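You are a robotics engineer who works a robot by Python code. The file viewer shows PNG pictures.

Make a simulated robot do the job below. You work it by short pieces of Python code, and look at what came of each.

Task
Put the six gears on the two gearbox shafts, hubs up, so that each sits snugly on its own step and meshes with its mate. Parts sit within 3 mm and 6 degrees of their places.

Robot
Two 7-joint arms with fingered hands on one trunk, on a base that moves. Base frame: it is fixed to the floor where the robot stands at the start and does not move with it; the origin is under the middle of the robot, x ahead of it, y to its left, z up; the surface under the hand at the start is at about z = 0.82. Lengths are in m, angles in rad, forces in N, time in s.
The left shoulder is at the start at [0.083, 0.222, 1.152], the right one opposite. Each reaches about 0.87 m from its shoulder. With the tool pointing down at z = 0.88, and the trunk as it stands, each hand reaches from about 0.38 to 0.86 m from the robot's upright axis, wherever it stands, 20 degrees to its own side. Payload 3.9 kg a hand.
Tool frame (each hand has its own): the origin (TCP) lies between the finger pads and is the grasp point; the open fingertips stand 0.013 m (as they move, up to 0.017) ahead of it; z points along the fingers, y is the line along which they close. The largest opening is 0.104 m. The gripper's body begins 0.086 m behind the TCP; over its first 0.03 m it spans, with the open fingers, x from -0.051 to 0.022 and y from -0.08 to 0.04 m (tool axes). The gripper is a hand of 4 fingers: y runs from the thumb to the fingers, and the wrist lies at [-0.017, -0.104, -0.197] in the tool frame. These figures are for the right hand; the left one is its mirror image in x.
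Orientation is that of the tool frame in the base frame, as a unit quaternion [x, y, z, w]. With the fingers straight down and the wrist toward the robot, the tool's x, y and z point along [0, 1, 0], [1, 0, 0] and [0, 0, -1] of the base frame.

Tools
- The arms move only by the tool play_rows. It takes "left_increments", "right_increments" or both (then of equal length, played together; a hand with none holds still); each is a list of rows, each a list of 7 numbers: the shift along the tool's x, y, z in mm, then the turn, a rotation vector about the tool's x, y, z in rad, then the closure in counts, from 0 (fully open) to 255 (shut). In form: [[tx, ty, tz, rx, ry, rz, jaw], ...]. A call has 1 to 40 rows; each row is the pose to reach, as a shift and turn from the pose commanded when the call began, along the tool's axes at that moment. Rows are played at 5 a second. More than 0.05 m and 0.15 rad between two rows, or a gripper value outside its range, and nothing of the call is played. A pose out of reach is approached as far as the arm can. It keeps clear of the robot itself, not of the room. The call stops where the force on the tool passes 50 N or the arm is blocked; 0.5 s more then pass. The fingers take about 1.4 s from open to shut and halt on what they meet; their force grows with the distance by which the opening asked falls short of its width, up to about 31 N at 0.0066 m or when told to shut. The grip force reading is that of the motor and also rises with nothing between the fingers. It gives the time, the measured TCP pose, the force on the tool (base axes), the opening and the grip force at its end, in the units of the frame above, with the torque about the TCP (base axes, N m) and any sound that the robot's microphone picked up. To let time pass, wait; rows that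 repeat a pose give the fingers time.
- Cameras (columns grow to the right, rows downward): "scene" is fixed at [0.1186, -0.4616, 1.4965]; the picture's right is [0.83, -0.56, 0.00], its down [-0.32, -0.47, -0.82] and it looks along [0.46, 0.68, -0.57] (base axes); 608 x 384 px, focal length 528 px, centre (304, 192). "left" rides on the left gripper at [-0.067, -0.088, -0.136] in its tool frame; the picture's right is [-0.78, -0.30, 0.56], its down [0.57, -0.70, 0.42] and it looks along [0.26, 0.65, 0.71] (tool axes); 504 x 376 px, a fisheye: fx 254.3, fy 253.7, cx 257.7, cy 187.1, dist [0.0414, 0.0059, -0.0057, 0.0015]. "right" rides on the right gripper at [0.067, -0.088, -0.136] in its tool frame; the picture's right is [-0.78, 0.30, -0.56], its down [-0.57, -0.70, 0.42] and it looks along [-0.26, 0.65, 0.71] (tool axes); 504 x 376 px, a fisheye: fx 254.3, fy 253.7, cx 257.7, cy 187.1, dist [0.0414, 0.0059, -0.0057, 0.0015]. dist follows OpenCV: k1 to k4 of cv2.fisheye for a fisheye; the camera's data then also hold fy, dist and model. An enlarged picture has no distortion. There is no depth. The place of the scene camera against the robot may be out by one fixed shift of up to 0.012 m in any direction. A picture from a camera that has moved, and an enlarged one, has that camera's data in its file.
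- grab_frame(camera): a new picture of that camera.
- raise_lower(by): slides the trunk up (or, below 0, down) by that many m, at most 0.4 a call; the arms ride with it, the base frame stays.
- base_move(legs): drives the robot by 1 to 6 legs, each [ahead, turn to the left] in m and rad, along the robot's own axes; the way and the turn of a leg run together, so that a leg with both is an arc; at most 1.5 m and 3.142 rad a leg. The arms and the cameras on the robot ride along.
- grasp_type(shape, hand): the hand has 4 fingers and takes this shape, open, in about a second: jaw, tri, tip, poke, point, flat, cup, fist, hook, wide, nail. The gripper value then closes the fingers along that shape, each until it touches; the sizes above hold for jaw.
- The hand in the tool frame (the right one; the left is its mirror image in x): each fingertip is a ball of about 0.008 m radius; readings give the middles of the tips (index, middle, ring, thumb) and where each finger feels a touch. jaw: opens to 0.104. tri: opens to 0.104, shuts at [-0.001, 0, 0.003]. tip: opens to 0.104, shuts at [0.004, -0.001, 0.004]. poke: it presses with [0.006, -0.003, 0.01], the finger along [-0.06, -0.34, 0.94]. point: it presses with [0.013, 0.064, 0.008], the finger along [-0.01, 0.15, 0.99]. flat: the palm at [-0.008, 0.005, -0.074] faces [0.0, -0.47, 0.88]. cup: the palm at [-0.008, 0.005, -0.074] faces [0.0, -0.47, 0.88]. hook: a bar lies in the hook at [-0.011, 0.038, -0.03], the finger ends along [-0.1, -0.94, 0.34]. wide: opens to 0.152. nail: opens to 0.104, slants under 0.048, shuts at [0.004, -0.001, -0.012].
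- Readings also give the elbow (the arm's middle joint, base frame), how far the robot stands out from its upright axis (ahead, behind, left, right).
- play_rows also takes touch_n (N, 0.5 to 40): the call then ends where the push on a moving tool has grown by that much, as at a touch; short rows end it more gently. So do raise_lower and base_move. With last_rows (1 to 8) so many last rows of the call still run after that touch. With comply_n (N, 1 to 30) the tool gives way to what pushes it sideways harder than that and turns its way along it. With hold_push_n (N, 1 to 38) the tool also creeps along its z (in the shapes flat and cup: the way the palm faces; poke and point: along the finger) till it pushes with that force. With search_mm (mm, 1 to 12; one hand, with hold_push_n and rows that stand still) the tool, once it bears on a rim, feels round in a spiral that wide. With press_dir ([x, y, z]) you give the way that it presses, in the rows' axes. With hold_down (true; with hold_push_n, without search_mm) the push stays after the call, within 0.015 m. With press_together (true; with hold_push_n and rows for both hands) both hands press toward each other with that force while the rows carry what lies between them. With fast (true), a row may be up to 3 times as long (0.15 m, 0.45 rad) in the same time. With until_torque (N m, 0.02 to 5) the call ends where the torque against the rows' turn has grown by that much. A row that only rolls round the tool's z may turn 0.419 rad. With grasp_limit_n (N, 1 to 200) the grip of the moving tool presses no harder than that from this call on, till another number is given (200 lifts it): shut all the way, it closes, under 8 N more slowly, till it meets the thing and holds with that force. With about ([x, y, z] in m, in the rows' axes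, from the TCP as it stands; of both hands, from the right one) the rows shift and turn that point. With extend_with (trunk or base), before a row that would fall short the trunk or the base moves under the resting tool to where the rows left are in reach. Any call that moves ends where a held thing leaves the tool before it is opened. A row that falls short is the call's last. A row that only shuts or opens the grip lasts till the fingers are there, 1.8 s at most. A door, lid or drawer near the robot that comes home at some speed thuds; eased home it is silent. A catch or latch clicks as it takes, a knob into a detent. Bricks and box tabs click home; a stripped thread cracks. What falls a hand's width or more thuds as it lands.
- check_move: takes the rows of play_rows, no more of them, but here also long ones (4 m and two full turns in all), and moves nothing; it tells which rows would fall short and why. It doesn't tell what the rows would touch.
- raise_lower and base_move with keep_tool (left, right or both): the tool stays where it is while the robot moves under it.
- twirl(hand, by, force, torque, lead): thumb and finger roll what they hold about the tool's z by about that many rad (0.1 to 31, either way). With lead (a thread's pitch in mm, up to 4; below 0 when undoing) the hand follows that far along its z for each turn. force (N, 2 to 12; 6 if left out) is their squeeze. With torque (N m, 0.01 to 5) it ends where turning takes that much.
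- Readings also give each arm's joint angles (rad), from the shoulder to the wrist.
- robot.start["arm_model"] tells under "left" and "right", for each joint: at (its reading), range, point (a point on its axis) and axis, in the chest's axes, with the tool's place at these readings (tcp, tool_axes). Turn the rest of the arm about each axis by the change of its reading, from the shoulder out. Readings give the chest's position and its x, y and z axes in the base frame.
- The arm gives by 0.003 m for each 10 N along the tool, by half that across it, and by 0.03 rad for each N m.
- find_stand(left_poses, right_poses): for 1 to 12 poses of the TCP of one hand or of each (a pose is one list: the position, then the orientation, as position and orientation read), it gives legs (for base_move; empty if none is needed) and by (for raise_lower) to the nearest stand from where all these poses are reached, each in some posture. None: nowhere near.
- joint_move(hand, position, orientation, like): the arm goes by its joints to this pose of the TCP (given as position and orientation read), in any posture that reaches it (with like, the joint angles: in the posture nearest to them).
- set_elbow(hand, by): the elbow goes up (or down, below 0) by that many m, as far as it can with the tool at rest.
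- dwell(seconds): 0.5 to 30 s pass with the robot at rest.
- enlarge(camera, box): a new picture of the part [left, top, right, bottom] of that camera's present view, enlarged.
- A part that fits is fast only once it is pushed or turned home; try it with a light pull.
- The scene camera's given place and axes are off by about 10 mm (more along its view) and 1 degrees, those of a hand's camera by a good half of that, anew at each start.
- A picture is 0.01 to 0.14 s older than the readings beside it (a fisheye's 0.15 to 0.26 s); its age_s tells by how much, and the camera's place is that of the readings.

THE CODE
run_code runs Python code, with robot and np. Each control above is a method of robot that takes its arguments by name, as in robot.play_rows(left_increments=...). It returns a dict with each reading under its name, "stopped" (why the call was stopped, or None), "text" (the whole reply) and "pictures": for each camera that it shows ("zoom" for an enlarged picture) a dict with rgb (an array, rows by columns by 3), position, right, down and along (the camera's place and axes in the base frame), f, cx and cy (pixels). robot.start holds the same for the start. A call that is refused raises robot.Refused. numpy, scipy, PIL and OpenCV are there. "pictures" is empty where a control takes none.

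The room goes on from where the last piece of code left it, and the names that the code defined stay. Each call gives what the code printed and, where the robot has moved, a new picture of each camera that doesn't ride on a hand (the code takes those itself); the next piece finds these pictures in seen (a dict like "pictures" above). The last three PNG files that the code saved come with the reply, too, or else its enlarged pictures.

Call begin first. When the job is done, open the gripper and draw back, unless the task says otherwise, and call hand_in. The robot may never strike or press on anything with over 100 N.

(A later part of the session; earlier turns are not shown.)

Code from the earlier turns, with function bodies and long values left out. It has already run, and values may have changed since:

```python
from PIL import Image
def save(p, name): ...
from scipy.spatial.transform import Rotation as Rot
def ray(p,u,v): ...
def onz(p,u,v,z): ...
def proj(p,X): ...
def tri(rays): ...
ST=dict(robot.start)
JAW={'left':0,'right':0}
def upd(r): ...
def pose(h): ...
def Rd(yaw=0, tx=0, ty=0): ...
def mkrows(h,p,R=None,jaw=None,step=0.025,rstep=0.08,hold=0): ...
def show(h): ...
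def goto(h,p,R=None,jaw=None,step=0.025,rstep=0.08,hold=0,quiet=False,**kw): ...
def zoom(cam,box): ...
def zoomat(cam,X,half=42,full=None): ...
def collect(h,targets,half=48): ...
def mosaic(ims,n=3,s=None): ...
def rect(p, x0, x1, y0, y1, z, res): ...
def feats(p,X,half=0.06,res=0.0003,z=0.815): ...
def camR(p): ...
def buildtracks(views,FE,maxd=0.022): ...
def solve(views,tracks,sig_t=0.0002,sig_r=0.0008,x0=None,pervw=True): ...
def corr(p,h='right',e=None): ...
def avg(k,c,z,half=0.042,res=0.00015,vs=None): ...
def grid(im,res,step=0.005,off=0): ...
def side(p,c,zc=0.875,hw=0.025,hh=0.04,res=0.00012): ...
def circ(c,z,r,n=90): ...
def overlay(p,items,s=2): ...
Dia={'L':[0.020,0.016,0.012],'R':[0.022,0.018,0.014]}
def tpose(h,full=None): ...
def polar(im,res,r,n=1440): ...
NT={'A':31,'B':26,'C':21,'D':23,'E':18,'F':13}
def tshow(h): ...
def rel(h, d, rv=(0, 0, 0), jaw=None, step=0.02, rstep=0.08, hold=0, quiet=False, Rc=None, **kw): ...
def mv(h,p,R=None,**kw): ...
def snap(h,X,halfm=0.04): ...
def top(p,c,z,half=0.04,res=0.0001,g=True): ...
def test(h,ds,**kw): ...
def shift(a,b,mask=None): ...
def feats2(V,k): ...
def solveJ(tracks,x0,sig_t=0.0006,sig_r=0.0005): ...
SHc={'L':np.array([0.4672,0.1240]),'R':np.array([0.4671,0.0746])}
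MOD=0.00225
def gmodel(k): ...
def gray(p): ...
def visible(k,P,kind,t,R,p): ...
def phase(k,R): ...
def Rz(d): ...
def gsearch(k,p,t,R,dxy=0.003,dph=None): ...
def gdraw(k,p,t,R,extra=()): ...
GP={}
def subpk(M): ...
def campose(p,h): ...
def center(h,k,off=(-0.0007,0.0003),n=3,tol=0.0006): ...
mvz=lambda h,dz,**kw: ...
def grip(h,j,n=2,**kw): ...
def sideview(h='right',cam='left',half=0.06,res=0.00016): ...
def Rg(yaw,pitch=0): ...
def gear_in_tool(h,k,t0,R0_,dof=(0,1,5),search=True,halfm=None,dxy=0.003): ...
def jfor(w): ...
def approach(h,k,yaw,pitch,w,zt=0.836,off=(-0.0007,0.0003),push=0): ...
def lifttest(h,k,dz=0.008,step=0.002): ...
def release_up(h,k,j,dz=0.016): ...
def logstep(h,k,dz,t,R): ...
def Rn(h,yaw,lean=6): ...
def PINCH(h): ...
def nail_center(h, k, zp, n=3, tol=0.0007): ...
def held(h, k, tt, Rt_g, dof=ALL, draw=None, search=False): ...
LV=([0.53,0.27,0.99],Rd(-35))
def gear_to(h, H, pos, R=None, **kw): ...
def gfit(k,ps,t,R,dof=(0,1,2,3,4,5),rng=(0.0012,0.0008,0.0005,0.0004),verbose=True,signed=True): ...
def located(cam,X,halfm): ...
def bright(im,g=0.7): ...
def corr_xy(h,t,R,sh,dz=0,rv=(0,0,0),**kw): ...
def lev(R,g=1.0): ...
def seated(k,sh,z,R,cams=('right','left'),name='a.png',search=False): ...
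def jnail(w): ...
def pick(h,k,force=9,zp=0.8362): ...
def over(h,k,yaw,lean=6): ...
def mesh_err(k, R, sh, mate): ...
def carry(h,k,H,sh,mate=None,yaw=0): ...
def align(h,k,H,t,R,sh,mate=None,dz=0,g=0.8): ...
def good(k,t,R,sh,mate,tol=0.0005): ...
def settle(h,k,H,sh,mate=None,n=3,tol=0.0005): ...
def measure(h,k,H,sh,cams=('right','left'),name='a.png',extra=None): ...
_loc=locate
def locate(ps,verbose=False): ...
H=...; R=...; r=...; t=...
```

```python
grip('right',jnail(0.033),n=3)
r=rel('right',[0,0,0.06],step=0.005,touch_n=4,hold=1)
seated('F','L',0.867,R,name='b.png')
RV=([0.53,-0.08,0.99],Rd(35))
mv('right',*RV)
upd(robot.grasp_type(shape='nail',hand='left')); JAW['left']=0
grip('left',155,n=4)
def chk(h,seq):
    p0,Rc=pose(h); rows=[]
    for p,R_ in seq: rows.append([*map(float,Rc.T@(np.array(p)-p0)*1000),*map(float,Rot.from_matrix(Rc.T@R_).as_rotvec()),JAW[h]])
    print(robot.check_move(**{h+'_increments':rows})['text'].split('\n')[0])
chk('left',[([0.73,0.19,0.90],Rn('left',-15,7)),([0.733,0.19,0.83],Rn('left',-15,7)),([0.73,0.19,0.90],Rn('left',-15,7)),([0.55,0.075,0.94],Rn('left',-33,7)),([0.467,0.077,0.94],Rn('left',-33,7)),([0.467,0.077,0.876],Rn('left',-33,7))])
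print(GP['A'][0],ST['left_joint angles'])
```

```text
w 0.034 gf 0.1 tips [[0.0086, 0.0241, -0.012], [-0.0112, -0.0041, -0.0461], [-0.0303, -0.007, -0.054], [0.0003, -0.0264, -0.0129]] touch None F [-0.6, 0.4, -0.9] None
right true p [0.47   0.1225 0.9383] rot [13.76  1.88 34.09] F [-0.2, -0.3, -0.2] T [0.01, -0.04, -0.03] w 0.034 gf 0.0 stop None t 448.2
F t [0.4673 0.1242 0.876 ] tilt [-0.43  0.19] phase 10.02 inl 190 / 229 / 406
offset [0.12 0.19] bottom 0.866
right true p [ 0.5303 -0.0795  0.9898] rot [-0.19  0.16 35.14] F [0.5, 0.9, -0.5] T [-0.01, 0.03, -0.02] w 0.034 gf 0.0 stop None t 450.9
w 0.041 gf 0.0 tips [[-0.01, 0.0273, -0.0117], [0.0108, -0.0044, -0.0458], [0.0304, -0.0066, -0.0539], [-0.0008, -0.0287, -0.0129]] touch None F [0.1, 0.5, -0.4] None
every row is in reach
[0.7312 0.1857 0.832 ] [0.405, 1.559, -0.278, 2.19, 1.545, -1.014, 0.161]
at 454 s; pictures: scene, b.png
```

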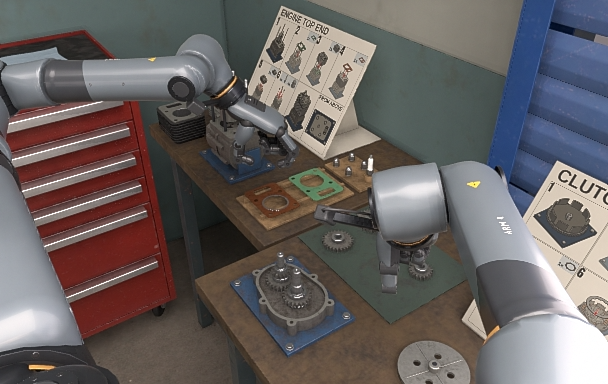

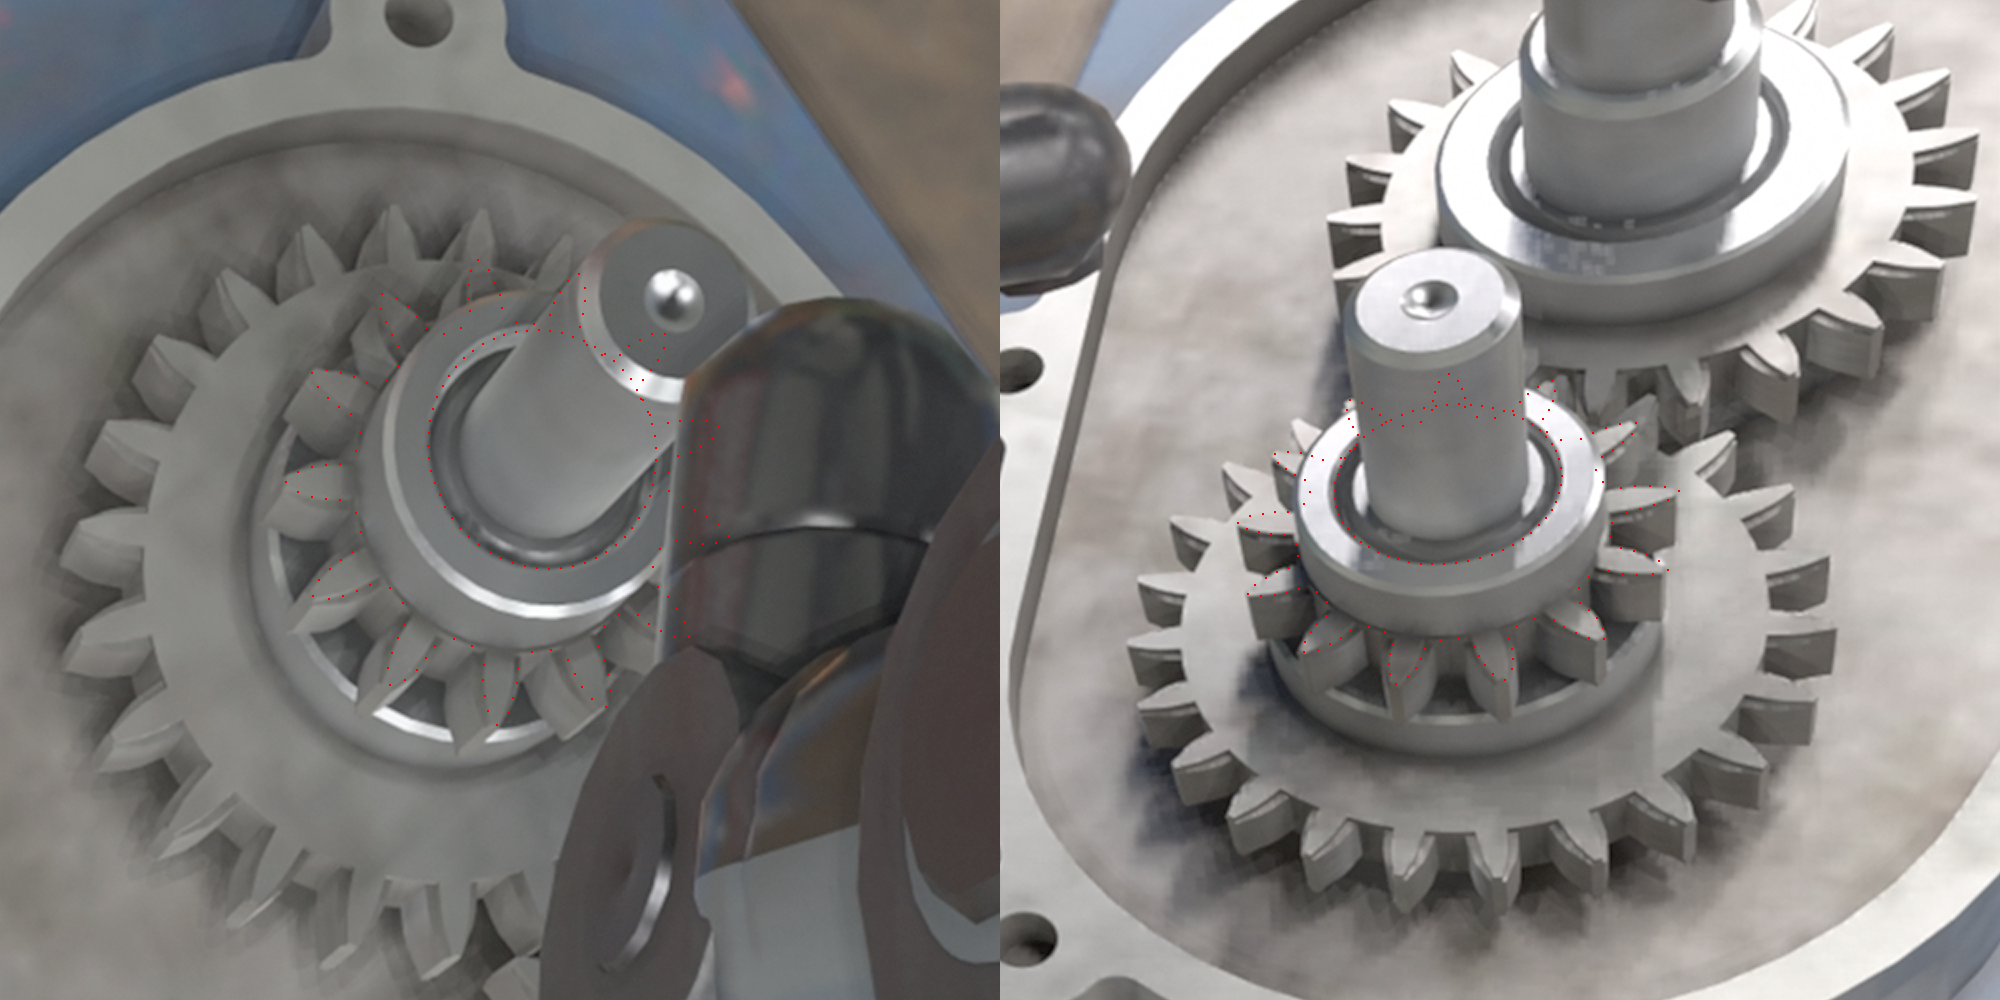

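```python
over('left','A',-15,7)
H=pick('left','A',force=13); print(ST['left_joint angles'],ST['left_elbow'])
for i in range(2):
    r=upd(robot.dwell(seconds=6)); H=held('left','A',*H); print(ST['left_mean force'],r.get('left_touch'),r['left_grasp_force'],r['stopped'])
```

```text
left true p [0.7306 0.1912 0.8941] rot [ -6.84   1.03 -15.22] F [-0.6, 0.5, -0.3] T [0.0, 0.02, 0.02] w 0.041 gf 0.0 stop None t 456.9
left true p [0.7353 0.1867 0.8531] rot [ -7.26   0.63 -14.77] F [0.4, -0.3, 0.1] T [-0.02, 0.01, 0.02] w 0.041 gf 0.1 stop None t 458.4
A t [0.7313 0.1852 0.832 ] tilt [0.22 0.07] phase -1.18 inl 168 / 240 / 401
  in tool mm [ 0.22 -3.65 21.27] axis in tool deg [-7.12  0.5 ] tcp [0.7353 0.1867 0.8531]
   pinch [0.7331 0.1832 0.8582] d [ -1.8   2.1 -11.2]
A t [0.7316 0.1869 0.832 ] tilt [0.22 0.06] phase -1.17 inl 153 / 245 / 401
  in tool mm [-3.01 -1.54 10.6 ] axis in tool deg [-6.98  0.42] tcp [0.7342 0.1907 0.8421]
   pinch [0.732  0.1872 0.8472] d [-0.3 -0.2 -0.2]
A t [0.7316 0.1869 0.832 ] tilt [0.22 0.07] phase -1.15 inl 151 / 244 / 401
  in tool mm [-3.02 -1.55 10.6 ] axis in tool deg [-6.98  0.42] tcp [0.7342 0.1907 0.8421]
   pinch [0.732  0.1872 0.8472] d [ -0.4  -0.2 -11. ]
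A t [0.7307 0.187  0.832 ] tilt [0.22 0.07] phase -1.01 inl 139 / 197 / 401
  in tool mm [-3.71 -1.76 -0.29] axis in tool deg [-7.01  0.45] tcp [0.7333 0.19   0.8312]
   pinch [0.7311 0.1865 0.8363] d [-0.4  0.5 -0.1]
w 0.0224 gf 4.5 tips [[-0.0085, 0.0179, -0.0108], [0.0102, -0.0035, -0.0499], [0.0302, -0.0069, -0.0576], [-0.0011, -0.0217, -0.0131]] touch [[-0.007, 0.0125, -0.0049], None, None, [-0.0002, -0.0157, -0.006]] F [-0.8, -0.1, 3.5] None
A t [0.7313 0.1863 0.832 ] tilt [0.22 0.07] phase -1.06 inl 128 / 190 / 401
  in tool mm [-3.48 -1.83  1.48] axis in tool deg [-6.98  0.56] tcp [0.734  0.1894 0.833 ]
left true p [0.735  0.1896 0.8426] rot [ -7.1    0.67 -14.78] F [0.2, 0.3, -2.3] T [-0.02, 0.03, 0.05] w 0.0193 gf 12.7 stop None t 466.1
[[-0.0085, 0.0174, -0.0102], [0.011, -0.0034, -0.0556], [0.0299, -0.0053, -0.0636], [0.0003, -0.0212, -0.0122]] [[-0.0041, 0.0126, -0.0031], None, None, [0.0001, -0.0165, -0.0047]] [-0.27, -0.04, -2.6]
A t [0.7334 0.1872 0.8383] tilt [-1.84 -2.29] phase -3.15 inl 191 / 211 / 401
  in tool mm [-2.14 -0.94  4.68] axis in tool deg [-9.75 -0.95] tcp [0.735  0.1896 0.8426]
[0.894, 0.75, -0.819, 1.3, 1.009, -0.93, 0.4] [0.3099, 0.371, 1.0374]
A t [0.7334 0.1866 0.838 ] tilt [-1.71 -2.51] phase -2.62 inl 121 / 160 / 401
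  in tool mm [-2.69 -0.8   5.05] axis in tool deg [-9.93 -0.76] tcp [0.735  0.1896 0.8426]
[-0.07, -0.06, -2.63] [[-0.0075, 0.0121, -0.0028], None, None, [0.0, -0.0169, -0.0038]] 12.9 None
A t [0.7335 0.1869 0.8386] tilt [-0.65 -2.93] phase -2.31 inl 186 / 215 / 401
  in tool mm [-2.5  -0.73  4.4 ] axis in tool deg [-10.05   0.36] tcp [0.735  0.1896 0.8426]
[0.04, 0.01, -2.62] [[-0.0047, 0.0135, -0.0041], None, None, [0.0015, -0.016, -0.0039]] 13.1 None
at 478 s; pictures: scene, a.png
```

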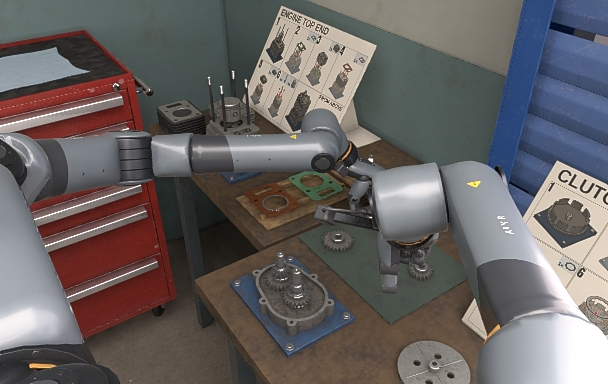

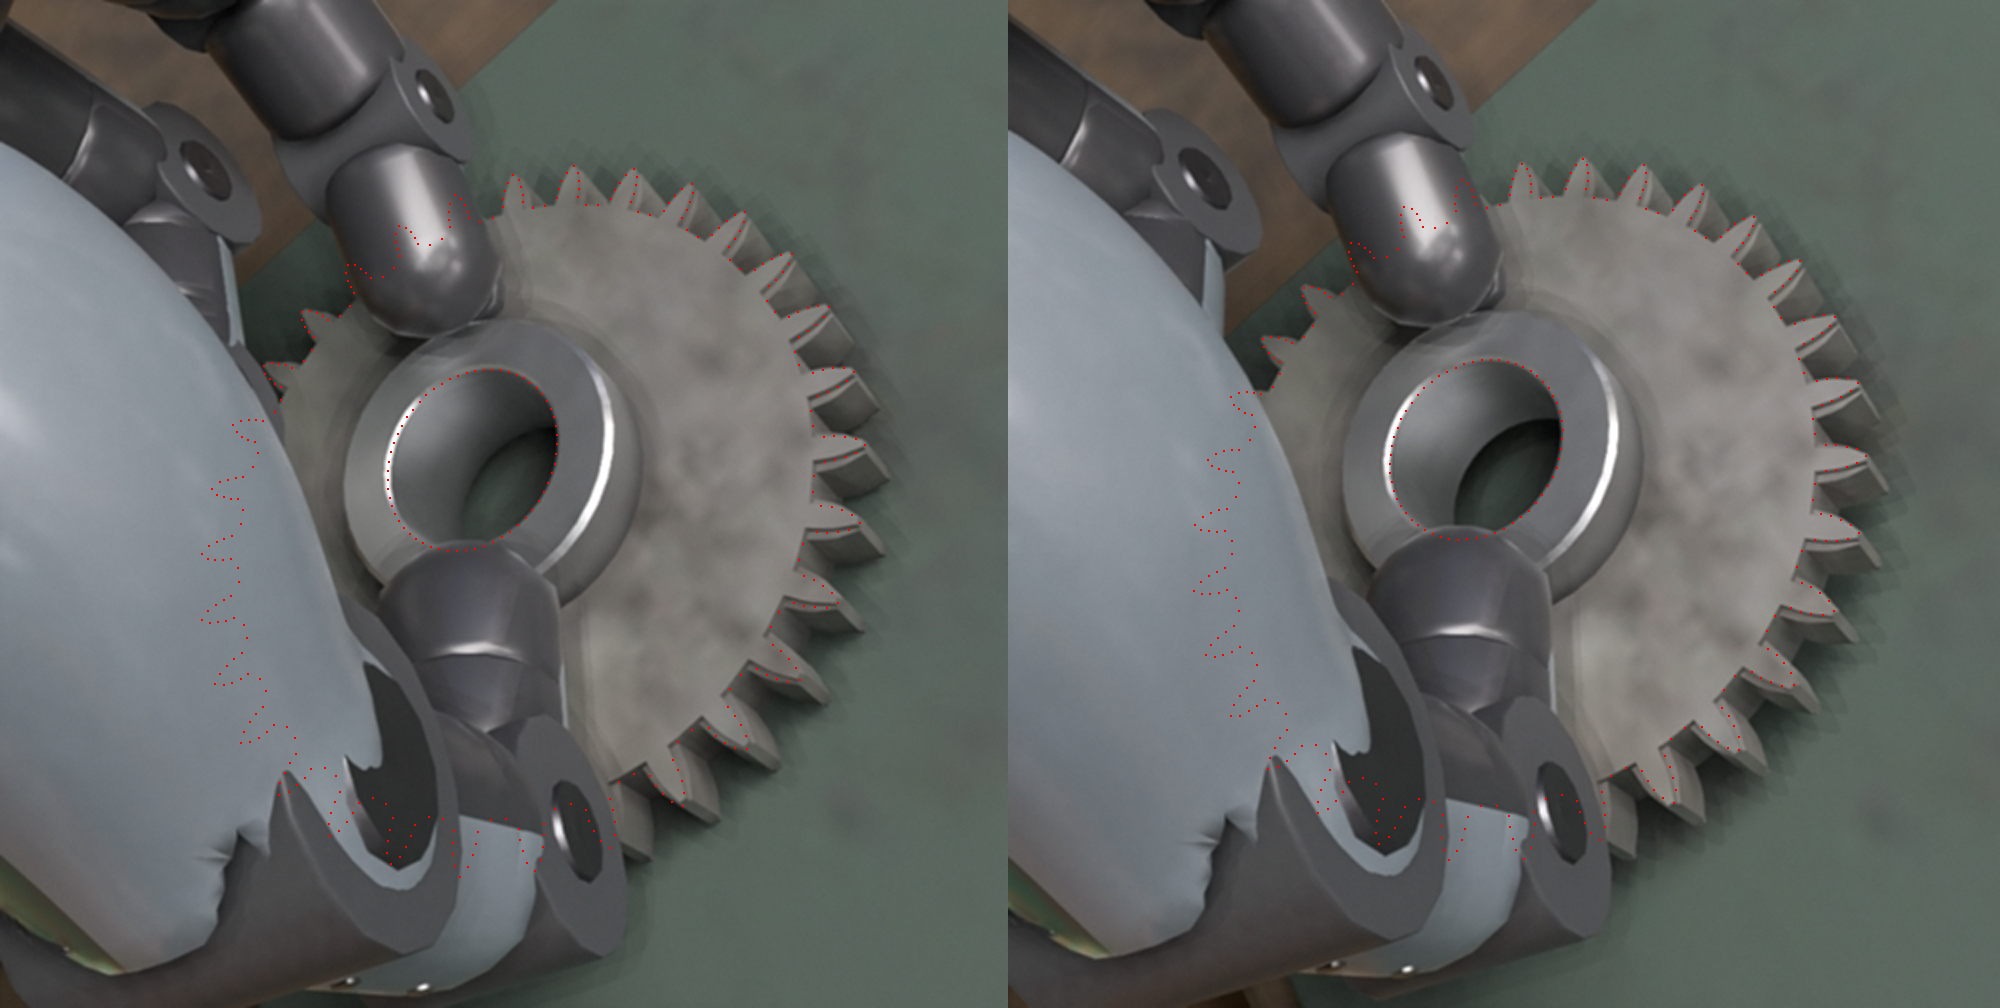

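```python
H=carry('left','A',H,'R','F',yaw=-16)
H,t,R=measure('left','A',H,'R'); good('A',t,R,'R','F')
align('left','A',H,t,R,'R','F',-0.002)
H,t,R=measure('left','A',H,'R'); good('A',t,R,'R','F'); tshow('left')
```

```text
left true p [0.735  0.1914 0.8864] rot [ -7.11   0.65 -14.65] F [-0.1, 0.6, -2.3] T [0.02, -0.01, -0.01] w 0.0199 gf 12.7 stop None t 479.7
turn 2.1883769880177084
left true p [0.5503 0.0757 0.9409] rot [ -6.82   1.48 -28.28] F [0.3, 0.1, -1.8] T [0.01, -0.02, -0.05] w 0.0199 gf 13.3 stop None t 484.8
left true p [0.4706 0.077  0.9356] rot [ -7.41   1.68 -28.83] F [0.5, -0.2, -3.0] T [0.01, -0.01, -0.02] w 0.0199 gf 13.3 stop None t 487.1
A t [0.4687 0.0743 0.9307] tilt [-1.85 -2.34] phase -3.79 inl 187 / 221 / 401
  in tool mm [-2.64 -0.35  5.34] axis in tool deg [-10.4   -0.27] tcp [0.4706 0.077  0.9356]
A t [0.4673 0.0755 0.9325] tilt [-0.82 -2.12] phase -4.0 inl 460 / 556 / 802
bottom z 0.9225 offset mm [0.36 1.24] hubtop offset [0.1  0.57] in tool [-2.9  -1.01  4.14] [-9.7  0.5] [np.int64(411), np.int64(417), np.int64(311), np.int64(465), np.int64(293)]
off 1.25 tilt 2.28 mesh -0.37
A t [0.4675 0.0754 0.9311] tilt [-0.74 -0.89] phase -4.22 inl 437 / 547 / 802
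bottom z 0.9211 offset mm [0.52 0.96] hubtop offset [0.28 0.68] in tool [-2.81 -0.92  4.19] [-9.9  0.4] [np.int64(438), np.int64(436), np.int64(435), np.int64(433), np.int64(372)]
off 1.07 tilt 1.16 mesh -0.15
left true p [0.4691 0.078  0.9352] rot [ -8.83   1.64 -28.91] F [-0.3, -0.1, -2.2] T [0.02, -0.02, 0.0] w 0.0199 gf 12.9 stop None t 488.0
at 488 s; pictures: scene, a.png
```

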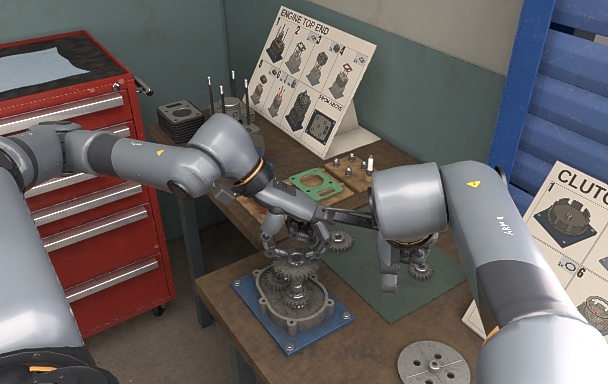

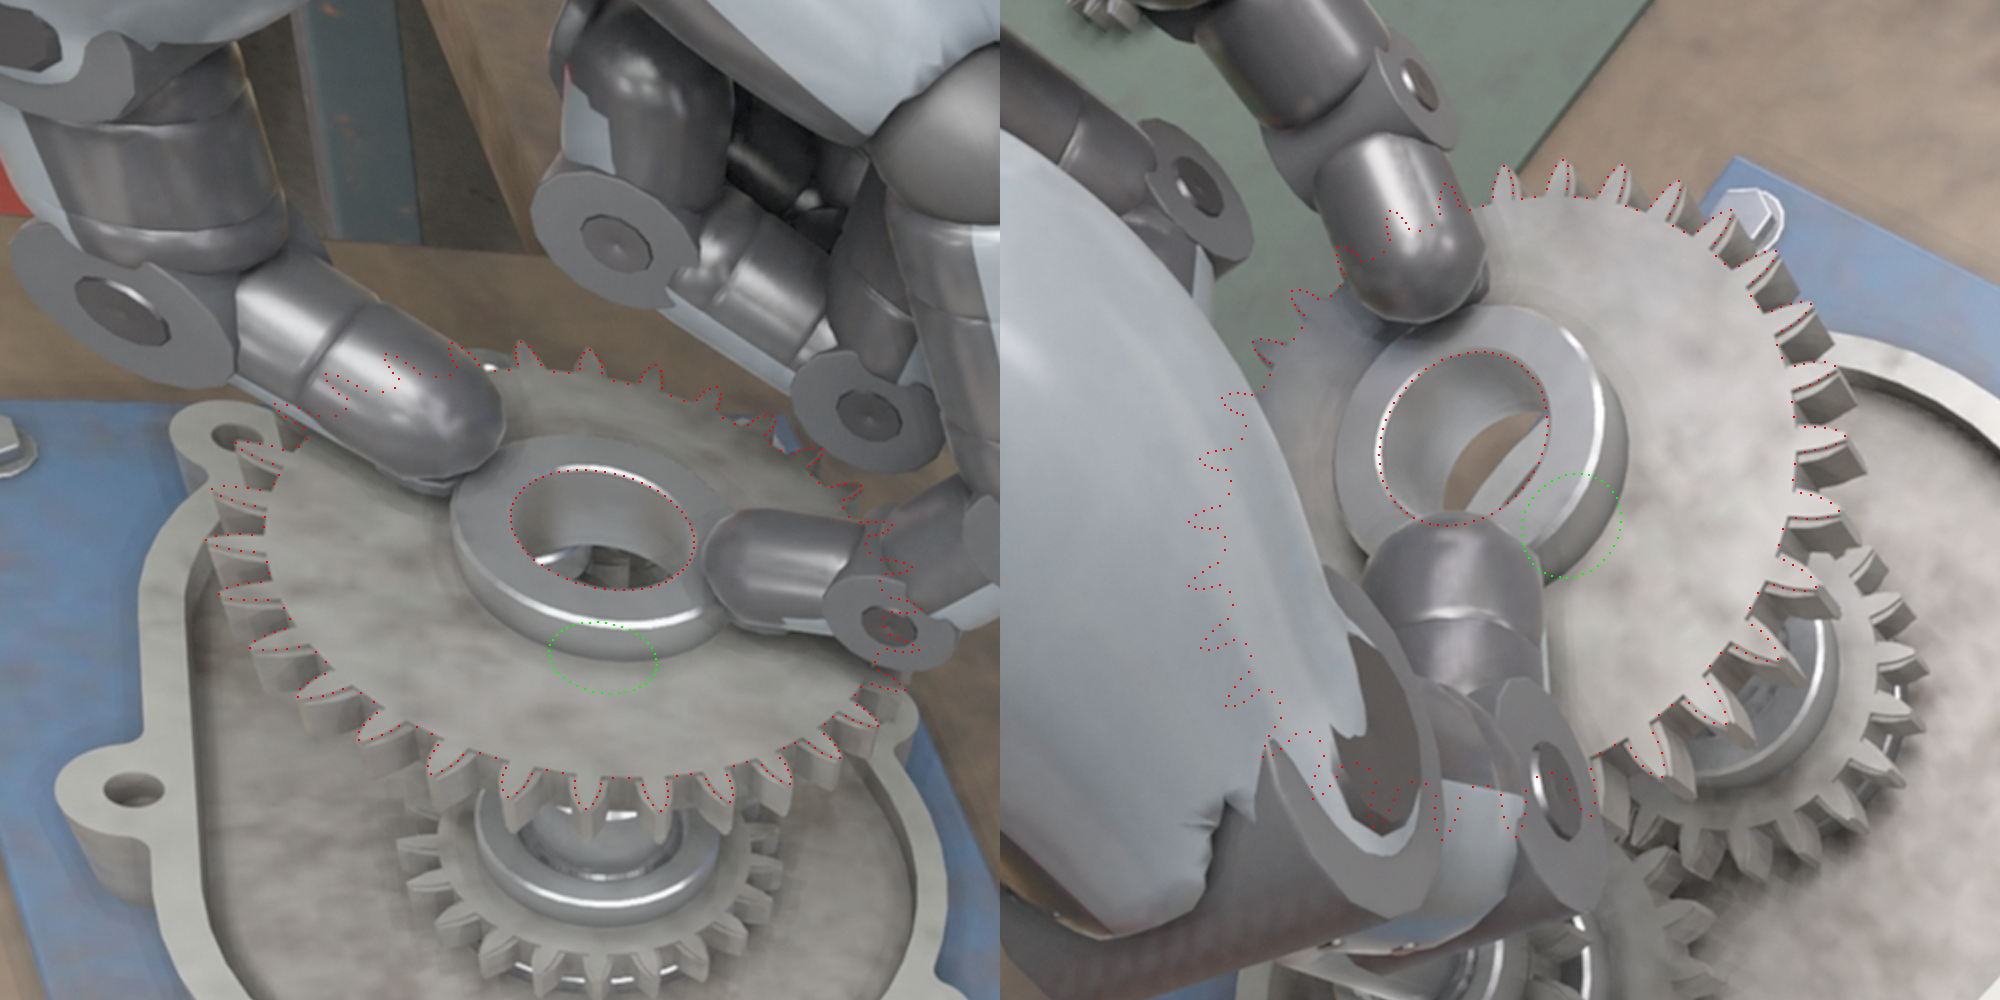

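```python
align('left','A',H,t,R,'R','F',-0.004)
H,t,R=settle('left','A',H,'R','F',tol=0.0007)
r=rel('left',[0,0,0.8985-t[2]],step=0.002,touch_n=2.5,hold=1); print(r.get('left_touch'))
H,t,R=settle('left','A',H,'R','F')
```

```text
A t [0.4673 0.0746 0.926 ] tilt [-0.16 -0.07] phase -4.66 inl 435 / 550 / 802
bottom z 0.9160 offset mm [ 0.21 -0.  ] hubtop offset [ 0.16 -0.02] in tool [-2.84 -1.    4.06] [-9.9  0.3] [np.int64(434), np.int64(432), np.int64(436), np.int64(431), np.int64(392)]
off 0.20 tilt 0.18 mesh 0.30
left true p [0.4686 0.0769 0.9012] rot [ -9.77   2.17 -29.28] F [0.0, -0.3, -3.9] T [-0.01, 0.01, -0.01] w 0.0199 gf 12.7 stop None t 492.3
[[-0.0045, 0.0128, -0.003], None, None, [0.0005, -0.0161, -0.0043]]
A t [0.4664 0.0744 0.8992] tilt [-1.77 -0.45] phase -5.68 inl 431 / 516 / 802
bottom z 0.8892 offset mm [-0.4  -0.09] hubtop offset [-0.96 -0.23] in tool [-2.41 -1.21  4.02] [-11.1  -0.9] [np.int64(415), np.int64(413), np.int64(403), np.int64(412), np.int64(328)]
off 0.45 tilt 1.82 mesh 1.32
A t [0.4675 0.0743 0.8993] tilt [-0.53 -0.32] phase -4.21 inl 414 / 539 / 802
bottom z 0.8893 offset mm [ 0.49 -0.23] hubtop offset [ 0.32 -0.33] in tool [-2.47 -1.28  3.97] [-11.2  -1. ] [np.int64(401), np.int64(406), np.int64(407), np.int64(404), np.int64(371)]
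off 0.54 tilt 0.63 mesh -0.15
A t [0.4675 0.0749 0.8993] tilt [ 0.09 -0.35] phase -4.52 inl 445 / 552 / 802
bottom z 0.8893 offset mm [0.36 0.34] hubtop offset [0.39 0.23] in tool [-2.53 -1.15  4.16] [-11.5  -0.9] [np.int64(438), np.int64(439), np.int64(435), np.int64(442), np.int64(437)]
off 0.49 tilt 0.36 mesh 0.15
at 494 s; pictures: scene, a.png
```

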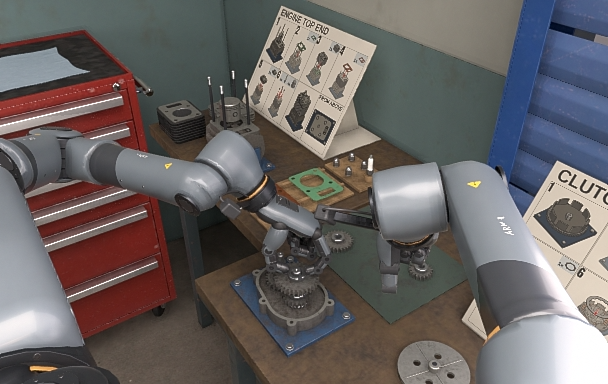

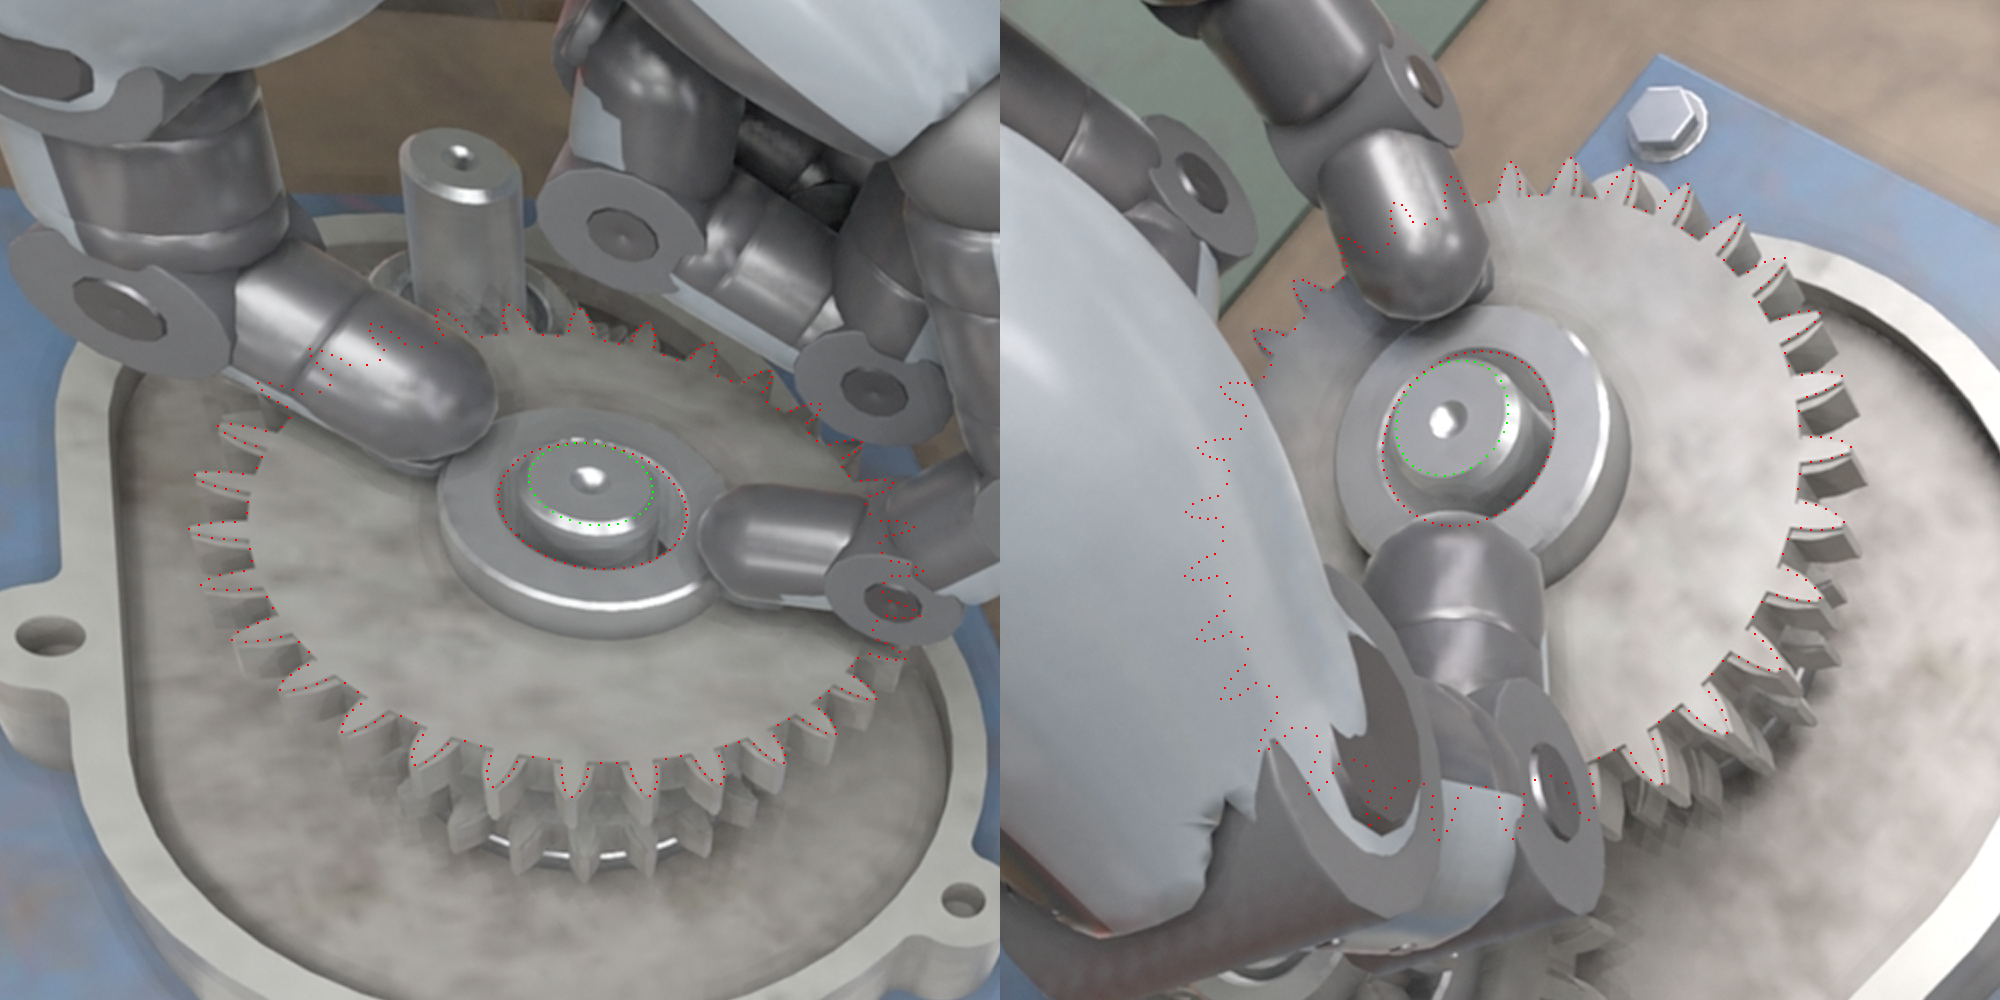

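```python
r=rel('left',[-0.0003,-0.0004,0.889-t[2]],step=0.0015,touch_n=3,hold=1); print(r.get('left_touch'))
H,t,R=measure('left','A',H,'R'); good('A',t,R,'R','F')
if not r['stopped'] and abs(mesh_err('A',R,'R','F'))<0.8:
    r=rel('left',[0,0,0.873-t[2]],step=0.0015,touch_n=4); print(r.get('left_touch'))
    H,t,R=measure('left','A',H,'R'); good('A',t,R,'R','F')
```

```text
left true p [0.47   0.0766 0.8931] rot [-10.69   3.87 -27.97] F [0.2, -0.3, -2.1] T [0.02, -0.05, -0.04] w 0.02 gf 13.1 stop None t 495.8
[[-0.0046, 0.0129, -0.0025], None, None, [0.0002, -0.0164, -0.0041]]
A t [0.4674 0.0746 0.8901] tilt [ 0.06 -0.15] phase -4.21 inl 404 / 507 / 802
bottom z 0.8801 offset mm [0.27 0.  ] hubtop offset [ 0.29 -0.04] in tool [-2.56 -1.27  3.82] [-11.2  -1. ] [np.int64(392), np.int64(402), np.int64(403), np.int64(395), np.int64(363)]
off 0.27 tilt 0.16 mesh -0.16
left true p [0.4706 0.0765 0.8787] rot [-10.82   3.85 -28.02] F [0.1, 0.2, -2.4] T [0.0, -0.02, 0.0] w 0.0203 gf 13.1 stop stopped in row 12 (left hand): the force on the tool changed by as much as was asked; the commanded pose now lies on the row's line, as far along as the tool got t 498.9
[[-0.005, 0.0124, -0.0041], None, None, [-0.0003, -0.016, -0.0038]]
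A t [0.4673 0.0746 0.8756] tilt [0.21 0.12] phase -4.23 inl 395 / 499 / 802
bottom z 0.8656 offset mm [ 0.13 -0.03] hubtop offset [0.2 0. ] in tool [-2.61 -1.15  3.88] [-11.  -1.] [np.int64(394), np.int64(395), np.int64(391), np.int64(398), np.int64(395)]
off 0.14 tilt 0.24 mesh -0.14
at 499 s; pictures: scene, a.png
```

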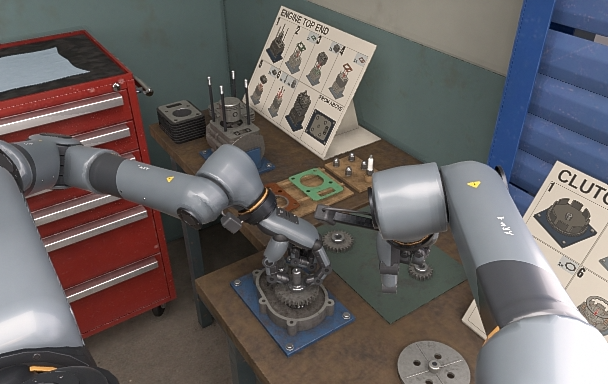

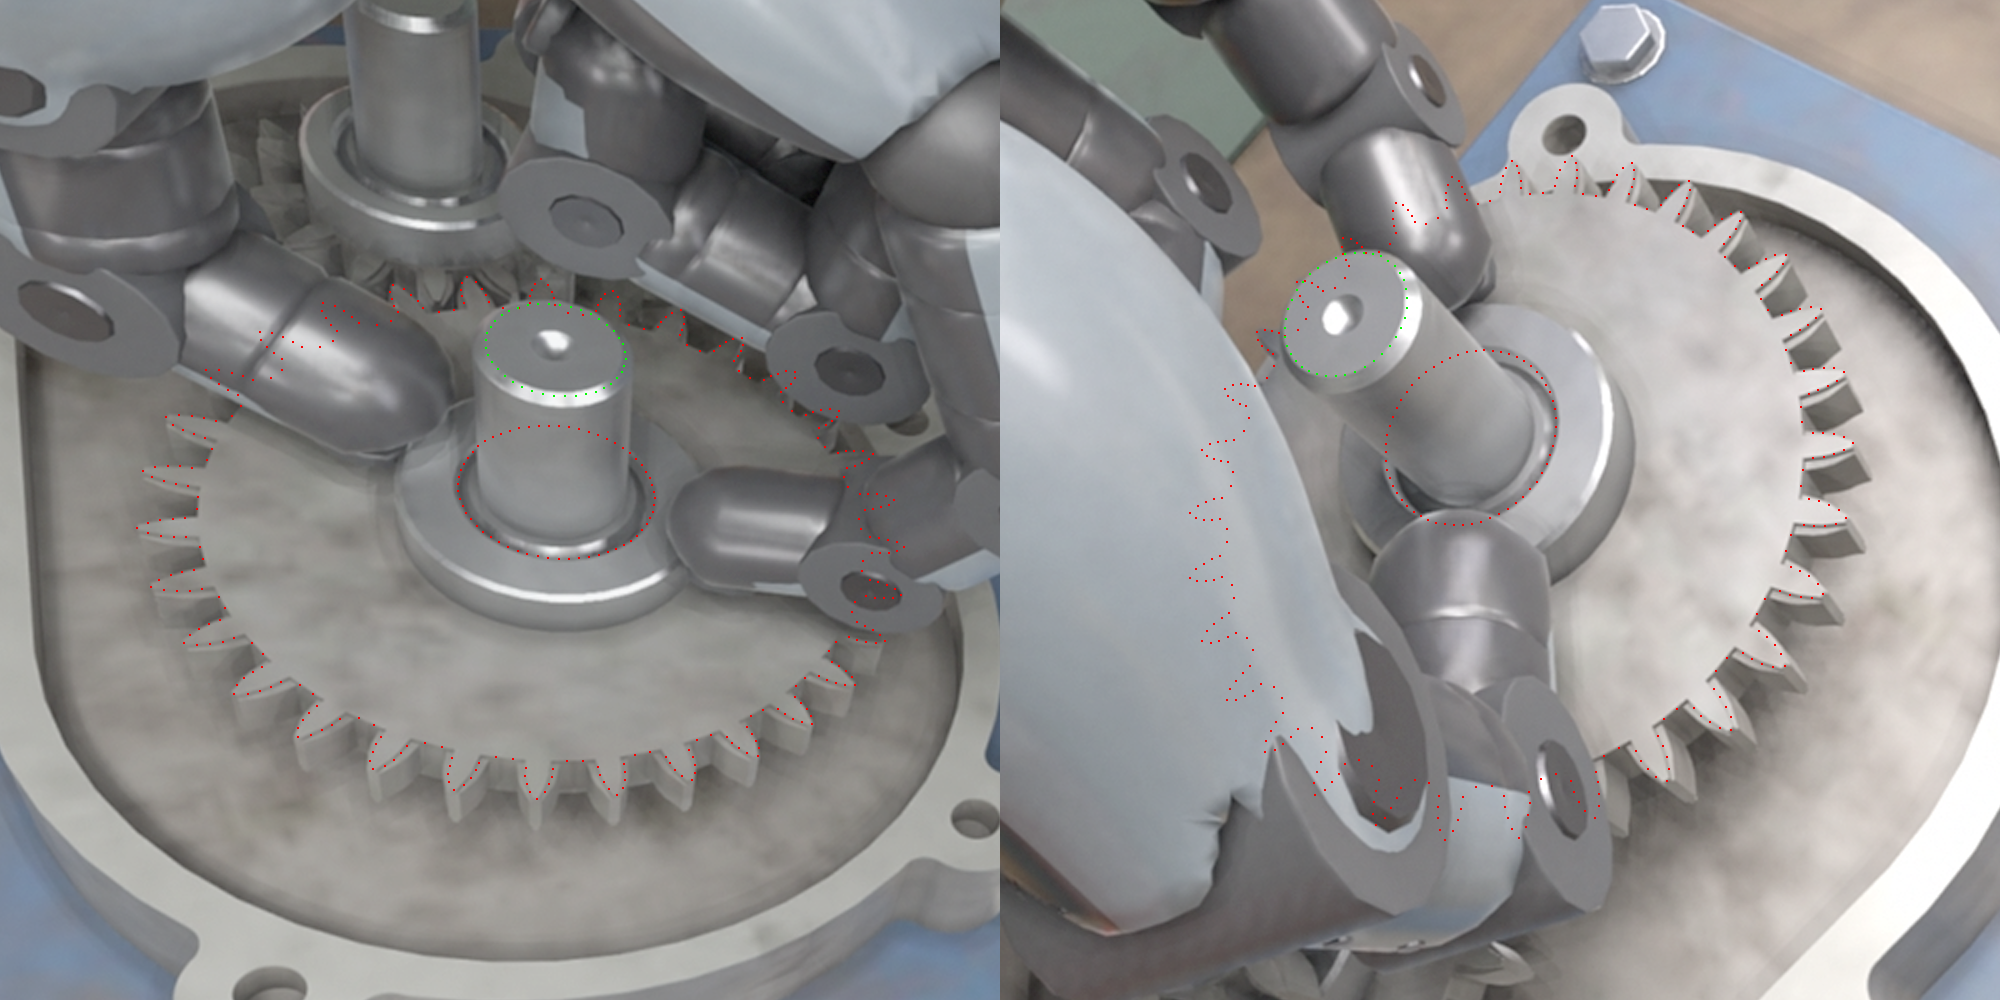

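```python
grip('left',158,n=3)
r=rel('left',[0,0,0.06],step=0.005,touch_n=4,hold=1)
seated('A','R',0.866,R,name='b.png')
mv('left',*LV)
mv('right',[0.64,0.0,0.94],Rn('right',12,5))
over('right','E',12,5)
H=pick('right','E',force=7); print(ST['right_joint angles'])
```

```text
w 0.0401 gf 0.1 tips [[-0.0095, 0.0274, -0.0112], [0.0113, -0.0042, -0.0461], [0.0303, -0.0069, -0.0536], [-0.001, -0.0298, -0.013]] touch None F [0.5, 0.4, 0.4] None
left true p [0.469  0.0767 0.9386] rot [-10.79   3.88 -27.91] F [0.5, -0.7, 0.2] T [0.03, 0.01, 0.03] w 0.0401 gf 0.1 stop None t 503.2
A t [0.4673 0.0744 0.8757] tilt [0.51 0.17] phase -4.38 inl 510 / 631 / 802
offset [ 0.16 -0.19] bottom 0.8657
left true p [0.531  0.2699 0.9903] rot [ -0.14  -0.05 -35.1 ] F [-0.3, 0.5, -0.6] T [0.01, -0.01, -0.01] w 0.0401 gf 0.0 stop None t 505.9
right true p [0.6409 0.0003 0.9379] rot [ 4.91  0.68 12.01] F [-0.4, -0.4, 1.0] T [-0.02, -0.01, 0.02] w 0.034 gf 0.0 stop None t 507.9
right true p [0.7042 0.0157 0.8958] rot [ 4.79  0.59 12.18] F [0.2, 0.4, 0.2] T [-0.01, -0.02, -0.01] w 0.034 gf 0.0 stop None t 509.2
right true p [0.7075 0.0143 0.8535] rot [ 5.25  0.29 11.69] F [-0.2, -0.5, -0.7] T [-0.01, 0.02, -0.01] w 0.034 gf 0.1 stop None t 510.9
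E t [0.7039 0.0201 0.832 ] tilt [ 0.16 -0.12] phase 2.67 inl 184 / 210 / 258
  in tool mm [ 4.41 -2.51 21.97] axis in tool deg [5.08 0.37] tcp [0.7075 0.0143 0.8535]
   pinch [0.7055 0.0181 0.8585] d [ -1.6   2.  -11.5]
E t [0.7036 0.0197 0.832 ] tilt [ 0.16 -0.12] phase 2.69 inl 151 / 193 / 258
  in tool mm [ 3.22 -1.85 10.32] axis in tool deg [5.04 0.35] tcp [0.7062 0.016  0.842 ]
   pinch [0.7041 0.0198 0.847 ] d [-0.6 -0.1  0. ]
E t [0.7036 0.0197 0.832 ] tilt [ 0.16 -0.12] phase 2.7 inl 148 / 193 / 258
  in tool mm [ 3.22 -1.85 10.32] axis in tool deg [5.04 0.35] tcp [0.7062 0.016  0.842 ]
   pinch [0.7041 0.0198 0.847 ] d [ -0.6  -0.1 -10.8]
E t [0.7042 0.0206 0.832 ] tilt [ 0.16 -0.12] phase 2.84 inl 146 / 190 / 258
  in tool mm [ 3.65 -1.21 -0.48] axis in tool deg [5.13 0.34] tcp [0.7061 0.0173 0.8312]
   pinch [0.7041 0.0211 0.8362] d [ 0.1 -0.6  0. ]
w 0.0175 gf 7.0 tips [[0.0095, 0.015, -0.0122], [-0.0105, -0.0021, -0.0583], [-0.0295, -0.0055, -0.064], [-0.0003, -0.0191, -0.0123]] touch [[0.0054, 0.0104, -0.0053], None, None, [0.0004, -0.0124, -0.0067]] F [0.9, 1.0, 2.0] None
E t [0.7037 0.0182 0.832 ] tilt [ 0.16 -0.12] phase 3.51 inl 139 / 168 / 258
  in tool mm [ 2.46 -1.9   1.47] axis in tool deg [4.93 0.32] tcp [0.7061 0.0161 0.8332]
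right true p [0.7078 0.0157 0.8423] rot [ 5.07  0.3  11.72] F [-0.5, 0.4, -1.8] T [-0.01, -0.03, -0.03] w 0.0168 gf 6.9 stop None t 518.5
[[0.0087, 0.0139, -0.0123], [-0.011, -0.0024, -0.0575], [-0.0301, -0.0043, -0.0633], [-0.0003, -0.0191, -0.0123]] [[0.0047, 0.0082, -0.0047], None, None, [-0.0003, -0.0134, -0.0056]] [0.31, 0.04, -1.09]
E t [0.7054 0.0179 0.8395] tilt [-1.16 -0.97] phase 4.92 inl 140 / 164 / 258
  in tool mm [ 2.36 -1.92  3.02] axis in tool deg [ 4.35 -1.11] tcp [0.7078 0.0157 0.8423]
[1.456, 0.55, -1.534, 0.97, -1.768, 0.726, -2.447]
at 519 s; pictures: scene, b.png, a.png
```

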